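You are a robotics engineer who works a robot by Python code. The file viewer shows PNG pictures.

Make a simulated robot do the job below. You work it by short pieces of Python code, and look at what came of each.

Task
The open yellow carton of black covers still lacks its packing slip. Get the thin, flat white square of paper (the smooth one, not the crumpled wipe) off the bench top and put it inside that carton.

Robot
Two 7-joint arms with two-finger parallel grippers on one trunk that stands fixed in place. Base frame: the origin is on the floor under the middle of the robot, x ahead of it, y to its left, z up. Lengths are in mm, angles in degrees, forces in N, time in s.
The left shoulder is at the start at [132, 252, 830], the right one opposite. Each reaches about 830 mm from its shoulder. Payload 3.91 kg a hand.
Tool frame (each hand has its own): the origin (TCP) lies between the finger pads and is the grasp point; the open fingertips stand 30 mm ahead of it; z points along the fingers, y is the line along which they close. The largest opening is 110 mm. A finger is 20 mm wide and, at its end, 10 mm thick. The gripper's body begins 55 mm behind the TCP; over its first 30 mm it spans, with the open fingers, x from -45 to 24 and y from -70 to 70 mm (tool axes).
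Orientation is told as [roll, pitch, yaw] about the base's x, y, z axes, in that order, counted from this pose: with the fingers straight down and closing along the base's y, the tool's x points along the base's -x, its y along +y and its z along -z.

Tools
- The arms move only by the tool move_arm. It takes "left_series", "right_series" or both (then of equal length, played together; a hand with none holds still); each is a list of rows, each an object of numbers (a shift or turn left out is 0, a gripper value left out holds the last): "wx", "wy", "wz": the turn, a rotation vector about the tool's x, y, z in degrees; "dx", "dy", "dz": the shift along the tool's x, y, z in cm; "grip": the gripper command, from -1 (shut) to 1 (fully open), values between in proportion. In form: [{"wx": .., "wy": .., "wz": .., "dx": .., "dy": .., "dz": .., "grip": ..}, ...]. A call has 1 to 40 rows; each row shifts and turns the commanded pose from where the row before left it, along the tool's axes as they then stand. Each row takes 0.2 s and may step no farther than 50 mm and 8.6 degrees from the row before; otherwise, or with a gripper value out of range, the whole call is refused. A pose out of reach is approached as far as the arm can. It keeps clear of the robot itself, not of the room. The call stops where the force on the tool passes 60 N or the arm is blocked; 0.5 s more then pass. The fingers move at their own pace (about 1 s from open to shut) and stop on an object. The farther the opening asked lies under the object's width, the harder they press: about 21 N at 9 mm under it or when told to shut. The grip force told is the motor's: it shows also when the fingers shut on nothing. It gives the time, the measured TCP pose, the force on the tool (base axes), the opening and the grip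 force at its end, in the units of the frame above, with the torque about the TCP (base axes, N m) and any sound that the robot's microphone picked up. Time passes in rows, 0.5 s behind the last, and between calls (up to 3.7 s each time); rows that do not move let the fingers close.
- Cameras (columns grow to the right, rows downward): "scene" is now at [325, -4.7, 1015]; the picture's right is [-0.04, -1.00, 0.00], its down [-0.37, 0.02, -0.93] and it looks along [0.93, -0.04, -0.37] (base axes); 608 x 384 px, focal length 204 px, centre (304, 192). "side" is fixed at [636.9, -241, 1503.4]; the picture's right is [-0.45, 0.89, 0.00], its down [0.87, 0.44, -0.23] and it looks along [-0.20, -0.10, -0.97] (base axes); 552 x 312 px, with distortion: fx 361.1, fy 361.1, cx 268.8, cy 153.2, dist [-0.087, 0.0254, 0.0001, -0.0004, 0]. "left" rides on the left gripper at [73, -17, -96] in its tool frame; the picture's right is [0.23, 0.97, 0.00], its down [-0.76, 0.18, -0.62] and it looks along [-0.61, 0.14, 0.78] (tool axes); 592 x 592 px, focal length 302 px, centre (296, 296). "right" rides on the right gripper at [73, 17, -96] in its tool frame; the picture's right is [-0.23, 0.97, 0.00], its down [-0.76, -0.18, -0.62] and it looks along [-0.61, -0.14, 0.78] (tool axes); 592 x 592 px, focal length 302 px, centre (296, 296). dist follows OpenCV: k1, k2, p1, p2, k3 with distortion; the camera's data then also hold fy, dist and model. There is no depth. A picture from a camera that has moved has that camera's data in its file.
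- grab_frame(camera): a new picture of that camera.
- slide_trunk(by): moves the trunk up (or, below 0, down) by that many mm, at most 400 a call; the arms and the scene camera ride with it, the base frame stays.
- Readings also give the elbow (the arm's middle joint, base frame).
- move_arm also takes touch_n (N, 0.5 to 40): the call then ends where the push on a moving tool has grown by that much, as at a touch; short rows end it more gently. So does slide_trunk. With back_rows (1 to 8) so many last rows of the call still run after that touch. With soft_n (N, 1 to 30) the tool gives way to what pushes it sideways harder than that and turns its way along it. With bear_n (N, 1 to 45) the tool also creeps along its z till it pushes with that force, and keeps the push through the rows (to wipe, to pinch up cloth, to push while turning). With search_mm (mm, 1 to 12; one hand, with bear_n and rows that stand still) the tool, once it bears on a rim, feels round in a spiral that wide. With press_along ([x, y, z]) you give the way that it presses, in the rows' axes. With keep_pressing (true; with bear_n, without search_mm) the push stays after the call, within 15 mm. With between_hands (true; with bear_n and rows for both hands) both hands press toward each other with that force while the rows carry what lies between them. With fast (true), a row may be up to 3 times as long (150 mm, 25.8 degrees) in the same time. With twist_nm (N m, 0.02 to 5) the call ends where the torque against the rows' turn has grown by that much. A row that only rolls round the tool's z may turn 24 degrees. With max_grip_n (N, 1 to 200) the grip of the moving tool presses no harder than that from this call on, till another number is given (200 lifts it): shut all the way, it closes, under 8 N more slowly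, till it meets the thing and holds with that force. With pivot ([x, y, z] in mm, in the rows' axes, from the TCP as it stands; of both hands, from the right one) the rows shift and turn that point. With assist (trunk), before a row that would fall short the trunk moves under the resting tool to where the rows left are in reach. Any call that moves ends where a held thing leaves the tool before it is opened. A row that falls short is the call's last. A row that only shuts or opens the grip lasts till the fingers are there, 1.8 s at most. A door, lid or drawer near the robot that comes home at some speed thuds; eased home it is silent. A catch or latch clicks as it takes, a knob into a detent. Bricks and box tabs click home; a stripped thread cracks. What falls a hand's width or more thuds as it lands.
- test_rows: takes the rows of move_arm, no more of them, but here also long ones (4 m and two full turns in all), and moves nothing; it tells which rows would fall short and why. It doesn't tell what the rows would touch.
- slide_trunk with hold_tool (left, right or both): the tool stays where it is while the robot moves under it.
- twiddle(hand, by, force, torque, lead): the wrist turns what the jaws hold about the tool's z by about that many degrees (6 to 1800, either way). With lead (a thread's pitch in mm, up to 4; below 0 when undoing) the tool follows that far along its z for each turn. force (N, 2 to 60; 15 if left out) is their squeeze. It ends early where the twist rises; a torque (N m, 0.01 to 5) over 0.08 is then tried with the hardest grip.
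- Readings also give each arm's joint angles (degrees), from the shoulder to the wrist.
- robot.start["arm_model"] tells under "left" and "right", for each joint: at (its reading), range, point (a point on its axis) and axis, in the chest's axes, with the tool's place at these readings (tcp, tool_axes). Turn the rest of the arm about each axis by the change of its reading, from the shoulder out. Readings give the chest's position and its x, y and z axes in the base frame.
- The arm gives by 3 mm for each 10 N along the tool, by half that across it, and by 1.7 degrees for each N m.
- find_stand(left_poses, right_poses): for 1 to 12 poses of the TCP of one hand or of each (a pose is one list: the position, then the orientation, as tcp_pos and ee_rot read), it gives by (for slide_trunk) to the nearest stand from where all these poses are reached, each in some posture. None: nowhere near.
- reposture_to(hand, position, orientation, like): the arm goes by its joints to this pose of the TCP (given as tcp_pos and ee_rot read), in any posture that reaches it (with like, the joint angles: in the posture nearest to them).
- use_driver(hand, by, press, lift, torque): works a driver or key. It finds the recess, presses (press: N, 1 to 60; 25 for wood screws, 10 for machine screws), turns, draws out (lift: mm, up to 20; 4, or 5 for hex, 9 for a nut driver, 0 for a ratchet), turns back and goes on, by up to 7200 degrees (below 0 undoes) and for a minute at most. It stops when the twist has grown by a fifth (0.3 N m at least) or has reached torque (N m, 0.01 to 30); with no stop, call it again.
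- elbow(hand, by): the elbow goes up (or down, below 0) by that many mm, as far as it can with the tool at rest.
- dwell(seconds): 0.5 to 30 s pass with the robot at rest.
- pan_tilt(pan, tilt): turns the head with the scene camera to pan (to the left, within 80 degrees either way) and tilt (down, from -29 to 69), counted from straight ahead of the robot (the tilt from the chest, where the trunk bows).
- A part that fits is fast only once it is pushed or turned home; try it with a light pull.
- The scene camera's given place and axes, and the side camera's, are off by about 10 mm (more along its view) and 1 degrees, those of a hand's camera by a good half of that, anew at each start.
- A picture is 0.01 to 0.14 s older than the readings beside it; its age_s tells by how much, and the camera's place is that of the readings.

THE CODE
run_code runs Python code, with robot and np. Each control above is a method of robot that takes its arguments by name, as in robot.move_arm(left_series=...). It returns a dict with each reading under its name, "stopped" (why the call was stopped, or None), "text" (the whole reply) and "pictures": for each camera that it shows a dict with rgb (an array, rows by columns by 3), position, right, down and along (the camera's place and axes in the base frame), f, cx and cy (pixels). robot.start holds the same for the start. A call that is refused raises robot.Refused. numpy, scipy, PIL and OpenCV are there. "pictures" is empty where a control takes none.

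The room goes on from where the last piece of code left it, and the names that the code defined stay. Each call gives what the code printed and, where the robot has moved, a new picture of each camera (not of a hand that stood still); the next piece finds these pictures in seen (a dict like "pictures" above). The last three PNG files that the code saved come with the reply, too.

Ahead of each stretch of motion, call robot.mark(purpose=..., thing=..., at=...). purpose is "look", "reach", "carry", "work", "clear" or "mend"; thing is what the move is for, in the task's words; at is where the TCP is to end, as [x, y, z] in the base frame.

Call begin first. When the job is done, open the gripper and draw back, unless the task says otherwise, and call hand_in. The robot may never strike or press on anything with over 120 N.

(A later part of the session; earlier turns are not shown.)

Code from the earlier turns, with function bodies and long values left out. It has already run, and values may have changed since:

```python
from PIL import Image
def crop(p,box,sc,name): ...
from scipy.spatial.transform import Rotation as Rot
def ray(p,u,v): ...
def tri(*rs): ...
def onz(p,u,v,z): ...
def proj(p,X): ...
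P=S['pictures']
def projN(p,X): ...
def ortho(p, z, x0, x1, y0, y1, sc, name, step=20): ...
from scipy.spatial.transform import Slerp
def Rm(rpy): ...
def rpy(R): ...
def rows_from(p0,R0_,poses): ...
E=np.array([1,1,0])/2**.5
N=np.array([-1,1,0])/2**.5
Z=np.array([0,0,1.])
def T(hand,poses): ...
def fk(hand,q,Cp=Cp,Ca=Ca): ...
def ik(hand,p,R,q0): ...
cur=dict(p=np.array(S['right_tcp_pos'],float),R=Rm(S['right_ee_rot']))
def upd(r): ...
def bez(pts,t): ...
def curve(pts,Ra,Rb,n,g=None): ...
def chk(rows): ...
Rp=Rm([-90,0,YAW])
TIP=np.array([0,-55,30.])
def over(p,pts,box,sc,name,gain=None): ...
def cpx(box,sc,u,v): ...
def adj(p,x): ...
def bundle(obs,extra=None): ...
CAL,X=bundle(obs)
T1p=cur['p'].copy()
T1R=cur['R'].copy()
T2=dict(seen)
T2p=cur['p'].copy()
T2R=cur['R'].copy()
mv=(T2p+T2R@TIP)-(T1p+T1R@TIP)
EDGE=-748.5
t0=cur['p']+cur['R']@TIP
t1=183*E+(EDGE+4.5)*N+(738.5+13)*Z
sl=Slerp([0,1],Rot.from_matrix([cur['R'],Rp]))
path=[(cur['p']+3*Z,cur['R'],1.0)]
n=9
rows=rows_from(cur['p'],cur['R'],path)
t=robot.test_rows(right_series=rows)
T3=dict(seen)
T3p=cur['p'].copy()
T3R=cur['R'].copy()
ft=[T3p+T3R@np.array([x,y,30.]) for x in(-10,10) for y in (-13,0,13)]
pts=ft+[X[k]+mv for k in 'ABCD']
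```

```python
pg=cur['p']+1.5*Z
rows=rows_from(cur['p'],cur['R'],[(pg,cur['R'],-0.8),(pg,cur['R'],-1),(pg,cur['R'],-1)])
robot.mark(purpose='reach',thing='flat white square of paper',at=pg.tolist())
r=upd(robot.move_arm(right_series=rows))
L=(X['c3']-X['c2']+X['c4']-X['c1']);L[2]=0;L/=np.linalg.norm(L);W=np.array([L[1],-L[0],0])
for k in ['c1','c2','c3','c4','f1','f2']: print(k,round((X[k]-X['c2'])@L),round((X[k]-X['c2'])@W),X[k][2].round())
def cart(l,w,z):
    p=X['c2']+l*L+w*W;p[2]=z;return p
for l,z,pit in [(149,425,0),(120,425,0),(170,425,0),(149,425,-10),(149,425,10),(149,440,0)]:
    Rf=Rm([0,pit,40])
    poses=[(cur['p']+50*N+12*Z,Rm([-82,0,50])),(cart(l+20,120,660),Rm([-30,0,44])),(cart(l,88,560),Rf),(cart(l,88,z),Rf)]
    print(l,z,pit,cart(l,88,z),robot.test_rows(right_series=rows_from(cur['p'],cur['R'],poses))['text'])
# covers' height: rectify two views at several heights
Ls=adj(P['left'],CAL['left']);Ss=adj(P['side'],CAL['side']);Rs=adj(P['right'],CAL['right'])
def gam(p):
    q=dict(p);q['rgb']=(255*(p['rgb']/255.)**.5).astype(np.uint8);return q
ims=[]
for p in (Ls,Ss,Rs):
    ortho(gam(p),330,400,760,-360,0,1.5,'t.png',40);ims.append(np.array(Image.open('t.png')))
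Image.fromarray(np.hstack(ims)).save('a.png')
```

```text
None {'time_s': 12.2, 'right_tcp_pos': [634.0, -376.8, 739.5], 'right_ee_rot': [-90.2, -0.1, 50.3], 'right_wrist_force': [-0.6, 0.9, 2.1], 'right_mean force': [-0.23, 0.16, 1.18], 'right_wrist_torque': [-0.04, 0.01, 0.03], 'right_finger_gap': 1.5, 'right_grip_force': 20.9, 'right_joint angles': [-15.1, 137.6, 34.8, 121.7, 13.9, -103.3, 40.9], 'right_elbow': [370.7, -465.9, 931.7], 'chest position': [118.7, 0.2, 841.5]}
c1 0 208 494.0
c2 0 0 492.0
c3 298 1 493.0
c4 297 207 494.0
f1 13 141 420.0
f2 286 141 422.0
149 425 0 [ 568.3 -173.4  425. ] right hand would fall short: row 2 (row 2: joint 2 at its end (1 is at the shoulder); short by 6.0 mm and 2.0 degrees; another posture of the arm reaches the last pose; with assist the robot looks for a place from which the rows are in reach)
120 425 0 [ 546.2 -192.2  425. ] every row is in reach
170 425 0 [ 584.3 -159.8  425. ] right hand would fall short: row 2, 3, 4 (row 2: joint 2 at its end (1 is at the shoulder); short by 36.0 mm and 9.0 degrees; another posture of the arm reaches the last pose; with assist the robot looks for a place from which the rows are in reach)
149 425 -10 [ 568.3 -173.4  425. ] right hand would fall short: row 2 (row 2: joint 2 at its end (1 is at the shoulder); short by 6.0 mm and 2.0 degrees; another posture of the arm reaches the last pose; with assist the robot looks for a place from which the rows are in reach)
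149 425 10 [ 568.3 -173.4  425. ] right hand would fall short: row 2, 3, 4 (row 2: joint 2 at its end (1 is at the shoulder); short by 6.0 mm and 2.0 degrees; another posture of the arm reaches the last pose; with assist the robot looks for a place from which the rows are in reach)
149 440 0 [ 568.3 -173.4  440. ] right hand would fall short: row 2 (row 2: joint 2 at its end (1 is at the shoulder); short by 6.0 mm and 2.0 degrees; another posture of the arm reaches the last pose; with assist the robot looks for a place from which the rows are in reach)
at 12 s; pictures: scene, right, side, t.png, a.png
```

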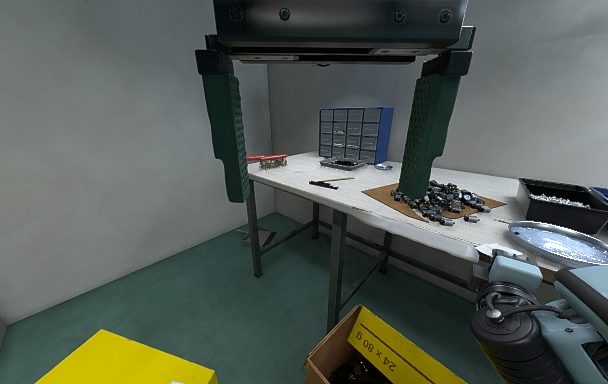

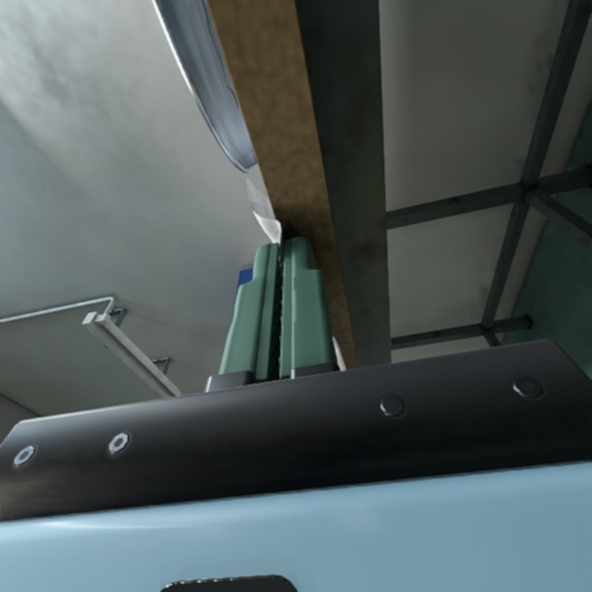

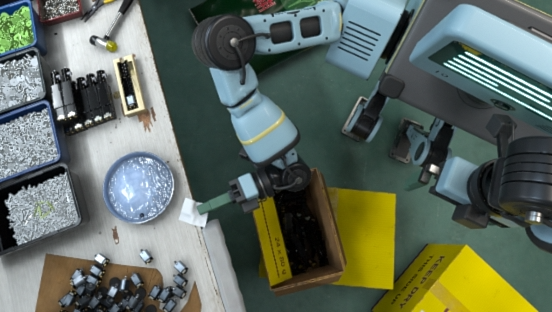

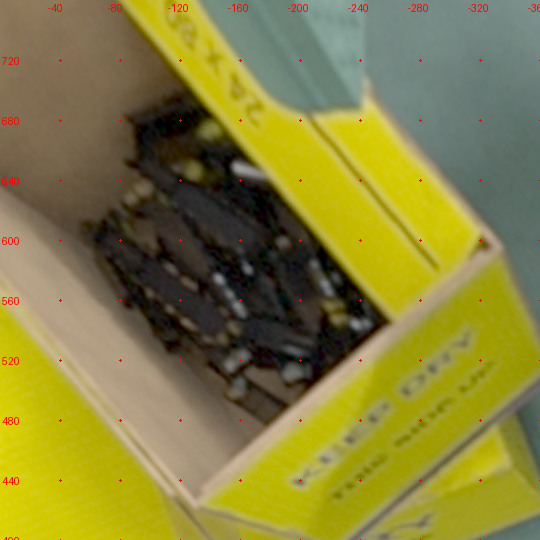

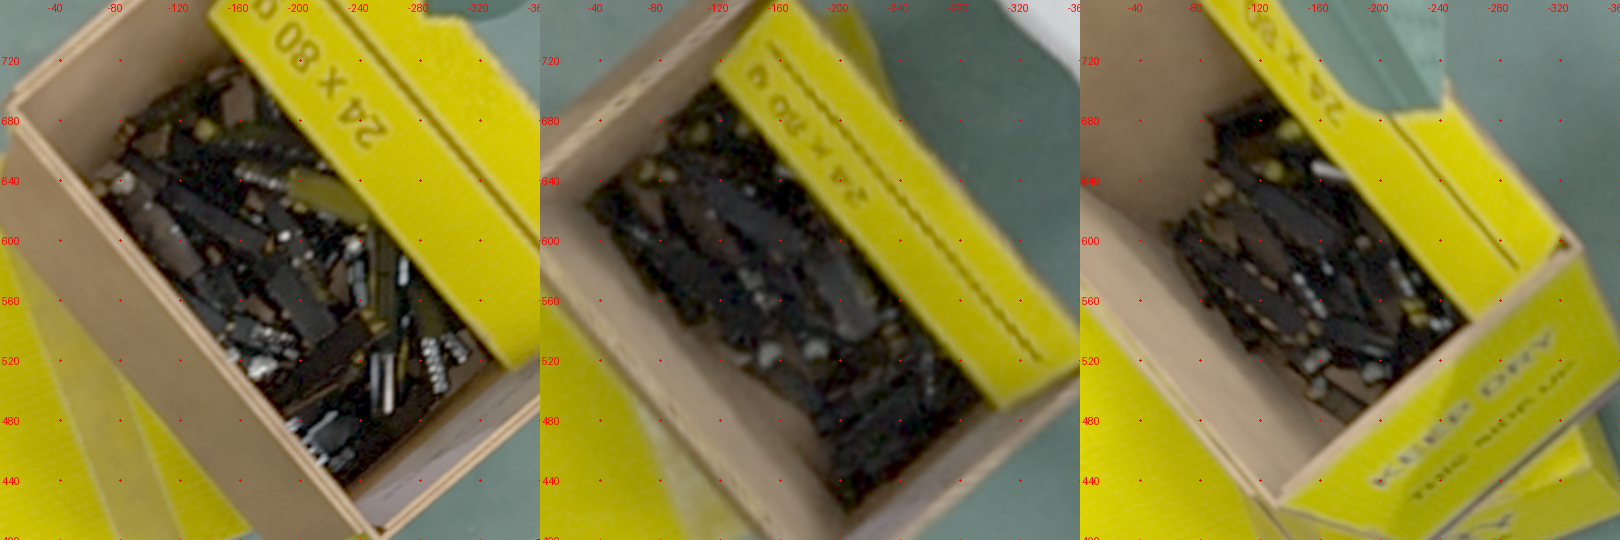

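```python
G=dict(seen)
crop(G['side'],(160,180,240,245),10,'b.png')
Rf=Rm([0,0,40.2])
above=cart(125,88,575);rel=cart(125,88,405)
p0=cur['p'].copy();Ra=cur['R'].copy()
sl=Slerp([0,1],Rot.from_matrix([Ra,Rf]))
f0=p0+Ra@[0,0,30];f1=above+Rf@[0,0,30]
path=[];n=18
for i in range(1,n+1):
    t=i/n;s=0.35*t+0.65*(3*t*t-2*t**3)
    R_=sl(np.clip((s-0.04)/0.96,0,1)).as_matrix()
    f=bez([f0,f0+60*N+45*Z-10*E,f1+130*Z-40*N-10*E,f1],s)
    path.append((f-R_@[0,0,30],R_))
    e_=f+R_@[0,0,52];print(i,path[-1][0],rpy(R_),'paper end n,z',round(e_@N-EDGE),round(e_[2]))
rows=rows_from(p0,Ra,path);chk(rows)
t=robot.test_rows(right_series=rows_from(p0,Ra,path+[(rel,Rf)]));print(t['text'])
```

```text
1 [ 630.3 -373.9  742.6] [-90.2  -0.1  50.3] paper end n,z -43 743
2 [ 625.1 -369.2  747.1] [-88.2  -0.3  50.1] paper end n,z -36 745
3 [ 618.9 -362.2  752. ] [-84.   -0.6  49.7] paper end n,z -27 743
4 [ 612.  -352.9  755.6] [-79.   -1.   49.2] paper end n,z -14 740
5 [ 604.7 -341.3  756.9] [-73.3  -1.3  48.6] paper end n,z 1 733
6 [ 597.2 -327.5  755.1] [-67.2  -1.7  47.9] paper end n,z 19 723
7 [ 590.  -311.9  749.8] [-60.7  -1.9  47.1] paper end n,z 39 710
8 [ 583.1 -295.   740.9] [-53.9  -2.1  46.3] paper end n,z 61 693
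9 [ 576.8 -277.6  728.4] [-47.   -2.1  45.5] paper end n,z 84 672
10 [ 571.1 -260.5  712.8] [-40.1  -2.1  44.6] paper end n,z 108 650
11 [ 566.2 -244.4  694.7] [-33.3  -2.   43.8] paper end n,z 130 626
12 [ 562.  -229.8  674.9] [-26.8  -1.8  43. ] paper end n,z 152 602
13 [ 558.5 -217.4  654.4] [-20.6  -1.5  42.3] paper end n,z 171 578
14 [ 555.7 -207.4  634.2] [-15.   -1.2  41.7] paper end n,z 188 555
15 [ 553.6 -199.8  615.2] [-10.   -0.8  41.1] paper end n,z 202 534
16 [ 551.9 -194.4  598.4] [-5.7 -0.5 40.7] paper end n,z 213 517
17 [ 550.7 -191.   584.8] [-2.4 -0.2 40.4] paper end n,z 221 503
18 [ 550. -189.  575.] [ 0.   0.  40.2] paper end n,z 226 493
18 rows; max step 24.871309345040803 6.9285870163595815
every row is in reach
at 12 s; pictures: scene, side, b.png
```

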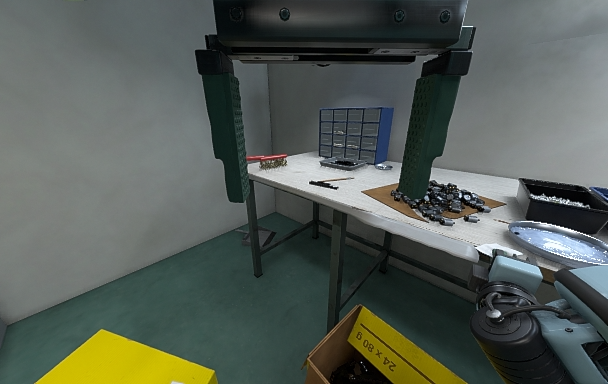

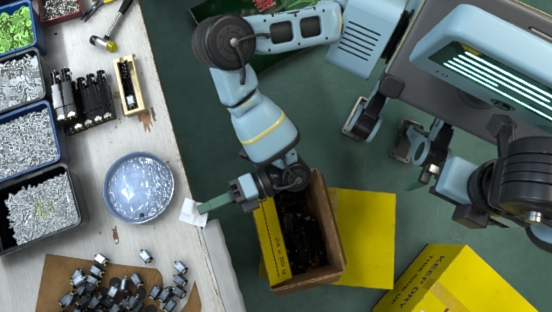

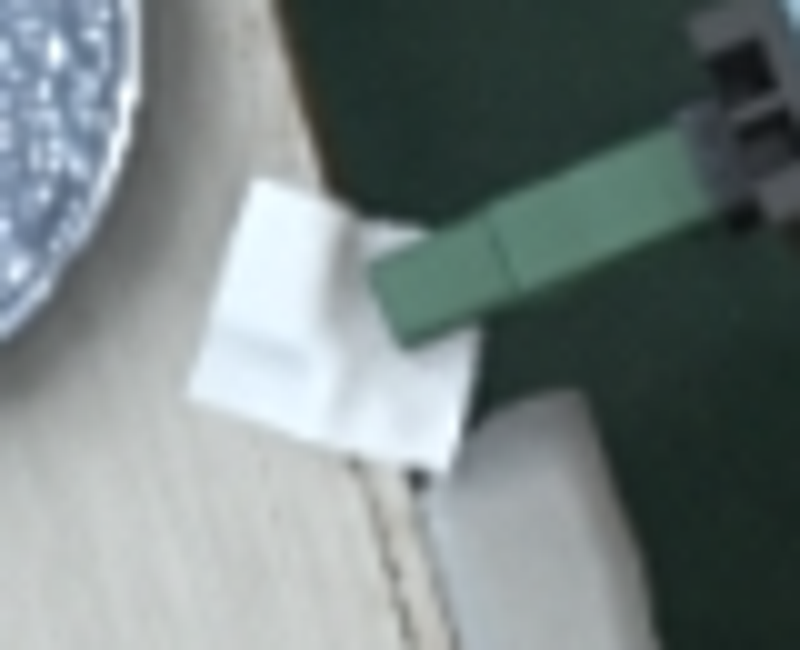

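```python
path=[];n=18
for i in range(1,n+1):
    t=i/n;s=0.35*t+0.65*(3*t*t-2*t**3)
    R_=sl(np.clip((s-0.07)/0.93,0,1)).as_matrix()
    f=bez([f0,f0+50*N+85*Z-15*E,f1+140*Z-30*N-10*E,f1],s)
    path.append((f-R_@[0,0,30],R_))
    e_=f+R_@[0,0,52];print((round(e_@N-EDGE),round(e_[2])),end=' ')
rows=rows_from(p0,Ra,path);chk(rows)
t=robot.test_rows(right_series=rows_from(p0,Ra,path+[(rel,Rf)]));print(t['text'])
if 'every row' in t['text']:
    robot.mark(purpose='carry',thing='flat white square of paper',at=above.tolist())
    r=upd(robot.move_arm(right_series=rows))
```

```text
(-44, 746) (-38, 753) (-29, 756) (-17, 756) (-2, 753) (16, 744) (37, 731) (59, 714) (84, 692) (108, 668) (132, 641) (154, 613) (173, 586) (190, 561) (203, 538) (214, 519) (221, 504) (226, 493) 18 rows; max step 27.455131494369272 7.152089823338919
every row is in reach
None {'time_s': 16.1, 'right_tcp_pos': [551.0, -192.1, 574.1], 'right_ee_rot': [0.3, 0.0, 40.2], 'right_wrist_force': [0.2, -0.2, -0.9], 'right_wrist_torque': [-0.03, 0.01, 0.0], 'right_finger_gap': 1.5, 'right_grip_force': 20.9, 'right_joint angles': [-37.4, 139.5, 68.6, 107.3, 91.1, -72.6, 25.2], 'right_elbow': [401.8, -449.3, 853.6], 'chest position': [118.1, -0.4, 845.0]}
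at 16 s; pictures: scene, right, side
```

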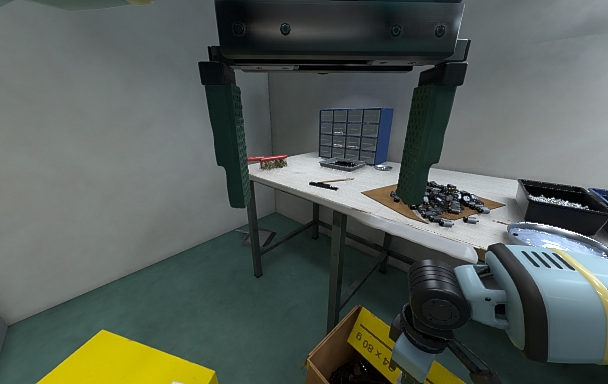

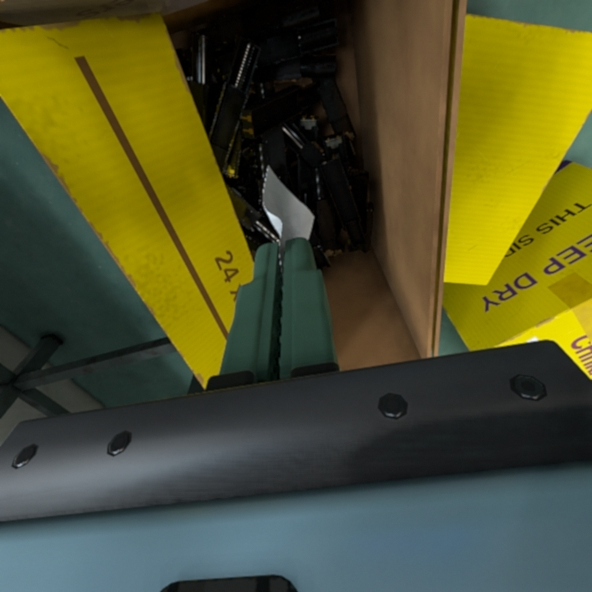

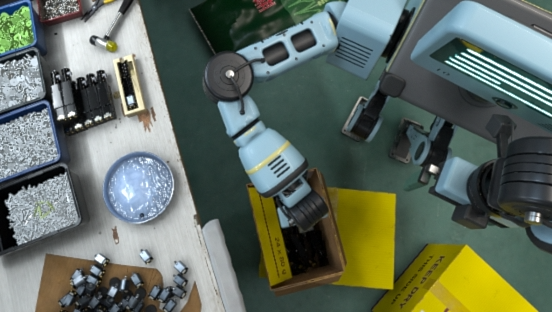

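```python
U=dict(seen);Ur=adj(U['right'],CAL['right'])
pts=[X[k] for k in ['c1','c2','c3','c4','f1','f2']]+[cart(l,0,493) for l in range(0,300,30)]+[cart(l,141,421) for l in range(13,290,30)]+[cart(125,88,z) for z in (340,320,300,280)]
over(gam(Ur),pts,(0,0,592,400),2,'b.png')
for z in (300,):
    ims=[]
    for p in (Ur,Ss,Rs):
        ortho(gam(p),z,420,700,-320,-40,2,'t.png',40);ims.append(np.array(Image.open('t.png')))
    Image.fromarray(np.hstack(ims)).save('a.png')
import os;os.remove('t.png')
```

```text
at 16 s; pictures: b.png, a.png
```

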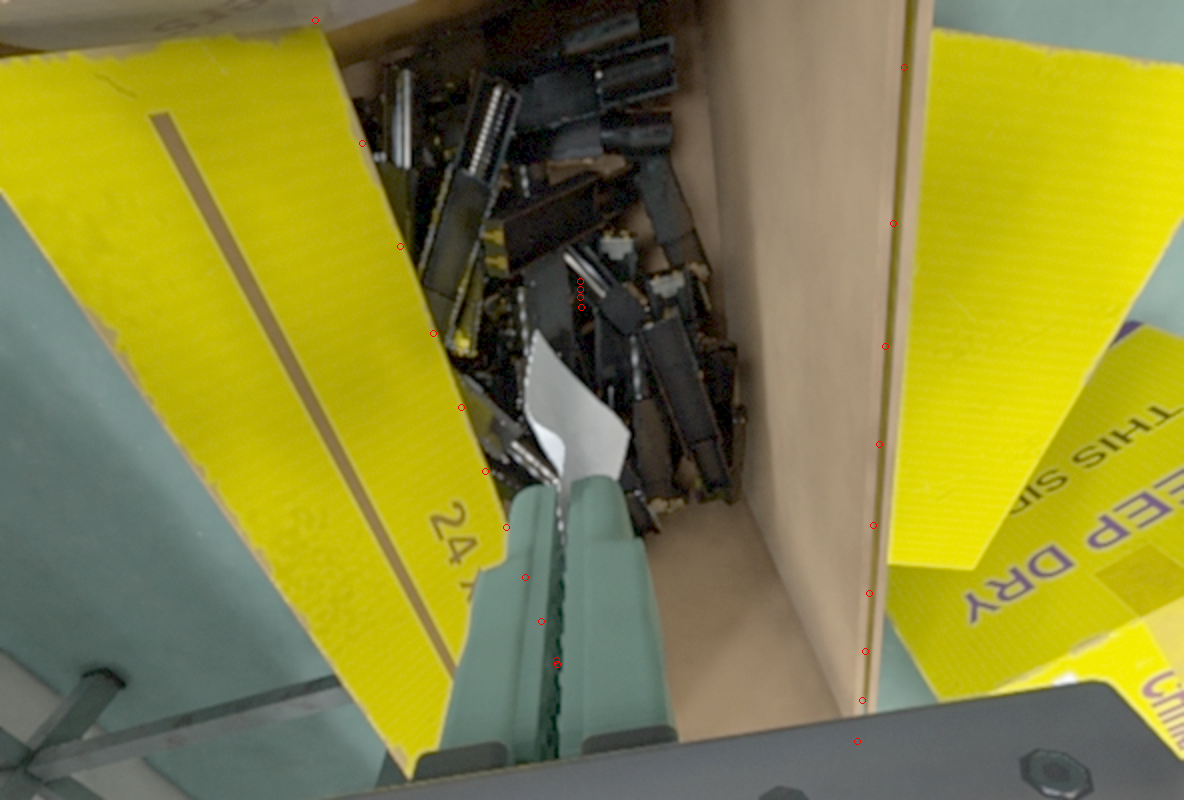

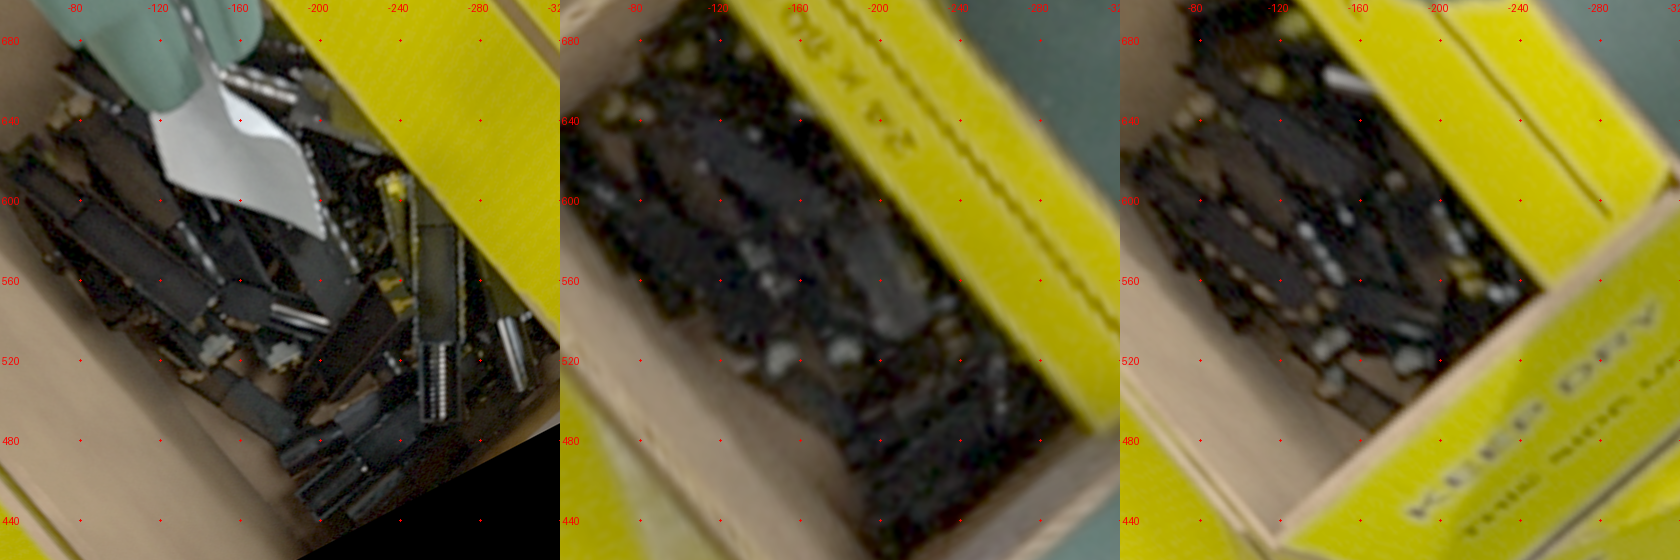

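```python
rel=cart(134,88,404)
path=curve([cur['p'],cart(134,88,500),rel],cur['R'],Rf,10)
rows=rows_from(cur['p'],cur['R'],path);chk(rows)
t=robot.test_rows(right_series=rows);print(t['text'])
if 'every row' in t['text']:
    robot.mark(purpose='carry',thing='flat white square of paper',at=rel.tolist())
    r=upd(robot.move_arm(right_series=rows))
```

```text
10 rows; max step 21.460638687329133 0.03719999999999998
every row is in reach
None {'time_s': 18.9, 'right_tcp_pos': [555.8, -182.8, 403.6], 'right_ee_rot': [0.2, 0.0, 40.2], 'right_wrist_force': [-0.2, -0.2, -0.6], 'right_wrist_torque': [-0.04, -0.03, -0.01], 'right_finger_gap': 1.5, 'right_grip_force': 21.1, 'right_joint angles': [-60.5, 146.7, 69.9, 91.2, 75.0, -62.3, 23.6], 'right_elbow': [411.2, -411.0, 742.4], 'chest position': [117.8, -0.2, 845.1]}
at 19 s; pictures: scene, right, side
```

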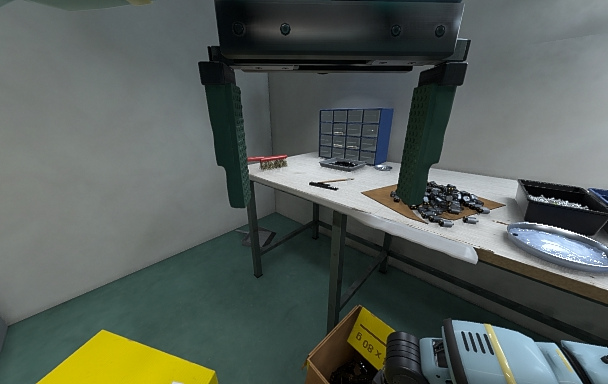

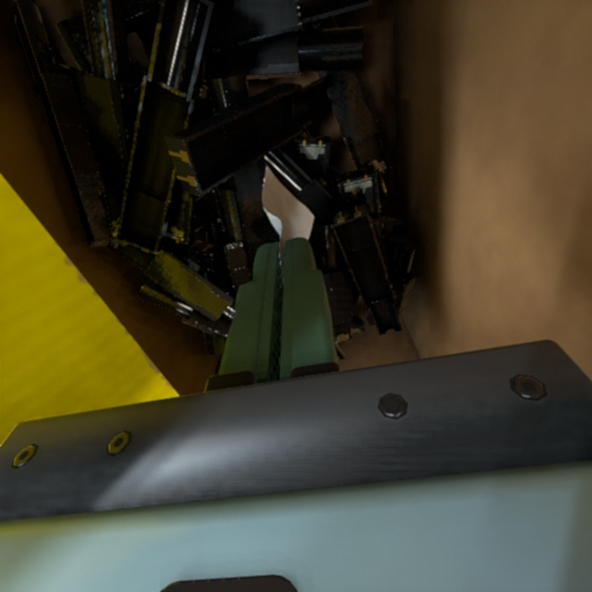

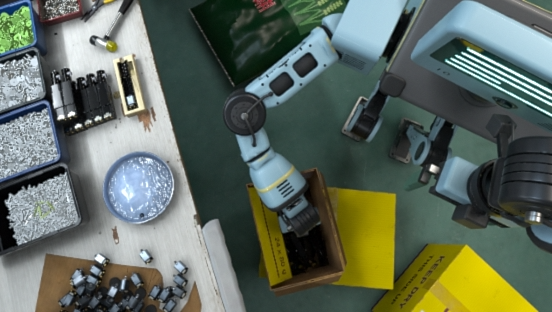

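```python
V=dict(seen);Vr=adj(V['right'],CAL['right'])
for a,b in [((617/2,246/2),(313,150)),((667/2,286/2),(357,185)),((568/2,254/2),(267,156)),((492/2,250/2),(183,165)),((660/2,322/2),(350,219))]:
    print(tri(ray(Ur,*a),ray(Vr,*b)))
crop(gam(V['right']),(150,80,450,330),4,'a.png')
```

```text
(array([ 524.4, -178.8,  283.7]), [0.1, 0.1])
(array([ 526.7, -147.1,  301.6]), [0.1, 0.1])
(array([ 538.2, -203.2,  296.8]), [1.2, 1.2])
(array([ 543. , -237. ,  357.5]), [0.7, 0.7])
(array([ 541.6, -145.5,  320.9]), [0.4, 0.4])
at 19 s; pictures: a.png
```

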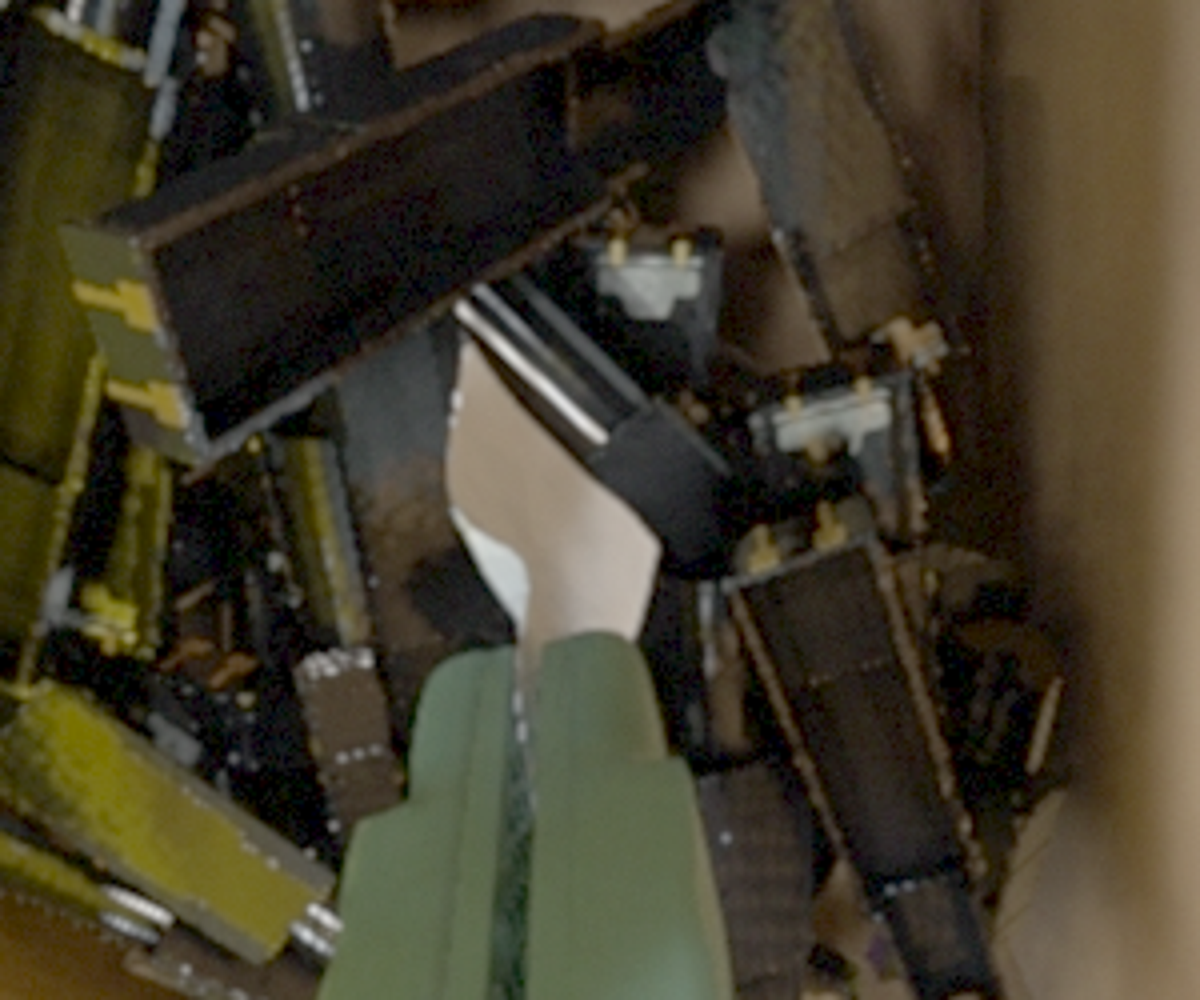

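```python
robot.mark(purpose='clear',thing='flat white square of paper',at=cur['p'].tolist())
r=upd(robot.move_arm(right_series=[dict(grip=-0.2),dict(grip=-0.2)]));print(r['text'][-200:])
```

```text
None {'time_s': 19.8, 'right_tcp_pos': [555.8, -183.0, 403.4], 'right_ee_rot': [0.1, 0.0, 40.2], 'right_wrist_force': [-1.4, -0.7, 0.3], 'right_mean force': [-0.04, -0.09, -0.06], 'right_wrist_torque': [-0.01, 0.01, -0.01], 'right_finger_gap': 43.3, 'right_grip_force': 0.1, 'right_joint angles': [-60.5, 146.7, 69.8, 91.2, 75.0, -62.3, 23.7], 'right_elbow': [413.0, -407.8, 741.7], 'chest position': [117.8, -0.3, 845.1]}
.0, -190.0]
trunk travel left (down, up): [-101.0, 414.0]
chest position: [117.8, -0.3, 845.1]
chest axes: [[0.7088, 0.0, -0.7054], [0.0, 1.0, 0.0], [0.7054, 0.0, 0.7088]]
head pan, tilt: [-2.5, 21.4]
at 20 s; pictures: scene, right, side
```

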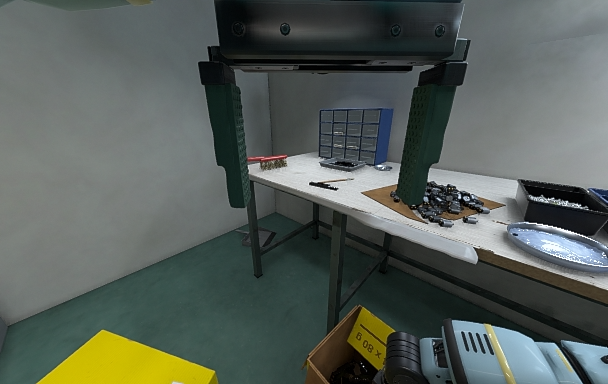

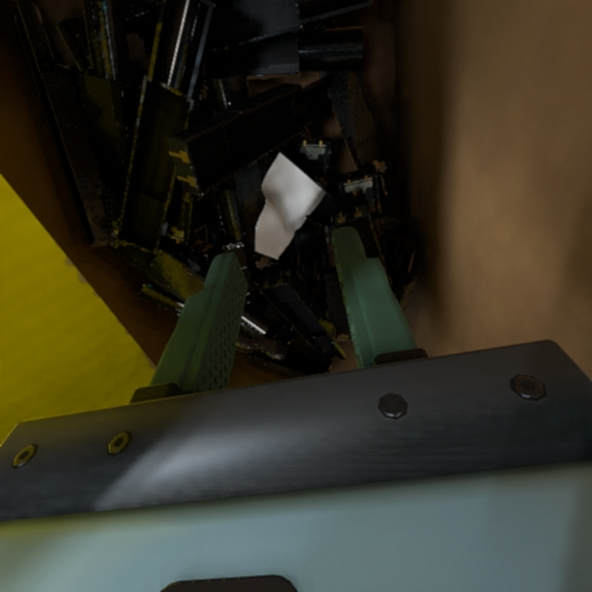

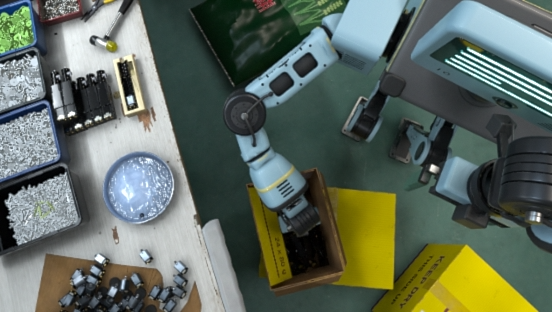

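```python
out=cart(120,88,660)
path=curve([cur['p'],cart(134,88,540),out],cur['R'],Rf,9)
path=[(p_,R_,1.0 if p_[2]>520 else None) for p_,R_,_ in path]
rows=rows_from(cur['p'],cur['R'],path);chk(rows)
t=robot.test_rows(right_series=rows);print(t['text'])
if 'every row' in t['text']:
    robot.mark(purpose='clear',thing='flat white square of paper',at=out.tolist())
    r=upd(robot.move_arm(right_series=rows))
```

```text
9 rows; max step 35.59870735236406 0.013854595336076843
every row is in reach
None {'time_s': 22.0, 'right_tcp_pos': [544.9, -190.8, 660.9], 'right_ee_rot': [-0.2, 0.0, 40.2], 'right_wrist_force': [-0.3, -0.1, 0.1], 'right_wrist_torque': [0.01, -0.02, -0.02], 'right_finger_gap': 109.9, 'right_grip_force': 0.0, 'right_joint angles': [-34.5, 137.0, 80.6, 110.0, 96.3, -85.4, 25.9], 'right_elbow': [394.7, -457.9, 871.8], 'chest position': [118.1, -0.1, 841.1]}
at 22 s; pictures: scene, right, side
```

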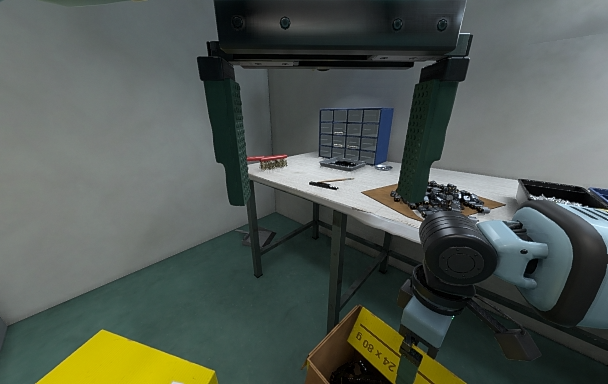

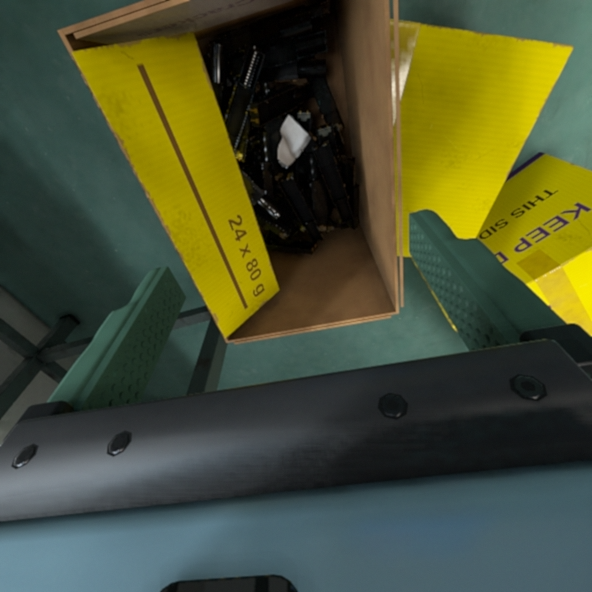

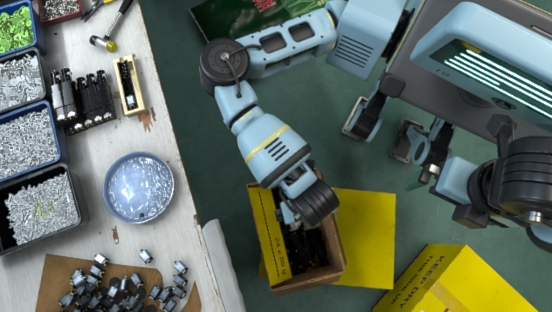

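```python
a=P['side']['rgb'].astype(float);b=seen['side']['rgb'].astype(float)
d=np.clip(np.abs(a-b*a.mean()/b.mean()).max(2)*3,0,255).astype(np.uint8)
Image.fromarray(d).resize((1104,624)).save('a.png')
crop(gam(seen['right']),(230,80,350,200),7,'b.png')
```

```text
at 22 s; pictures: a.png, b.png
```

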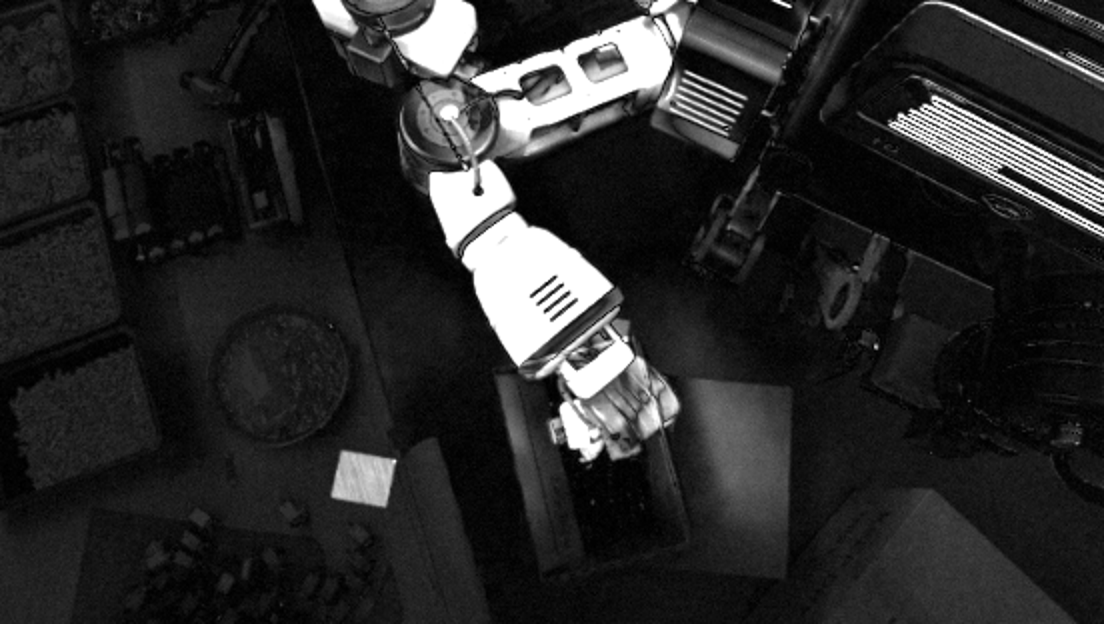

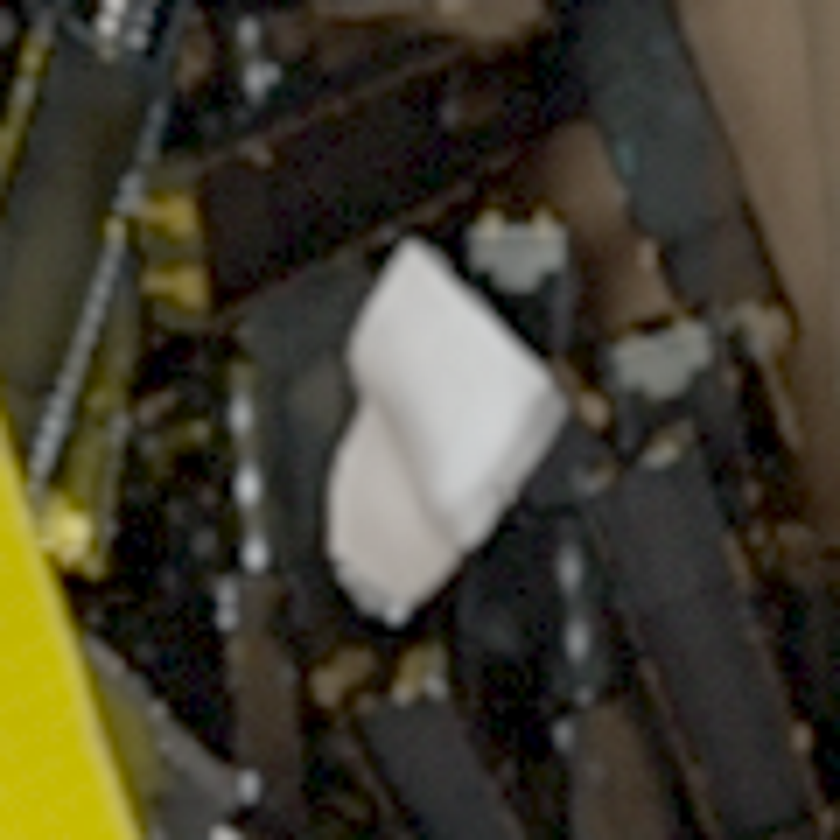

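Request:
hand_in()

```text
Handed in.
```

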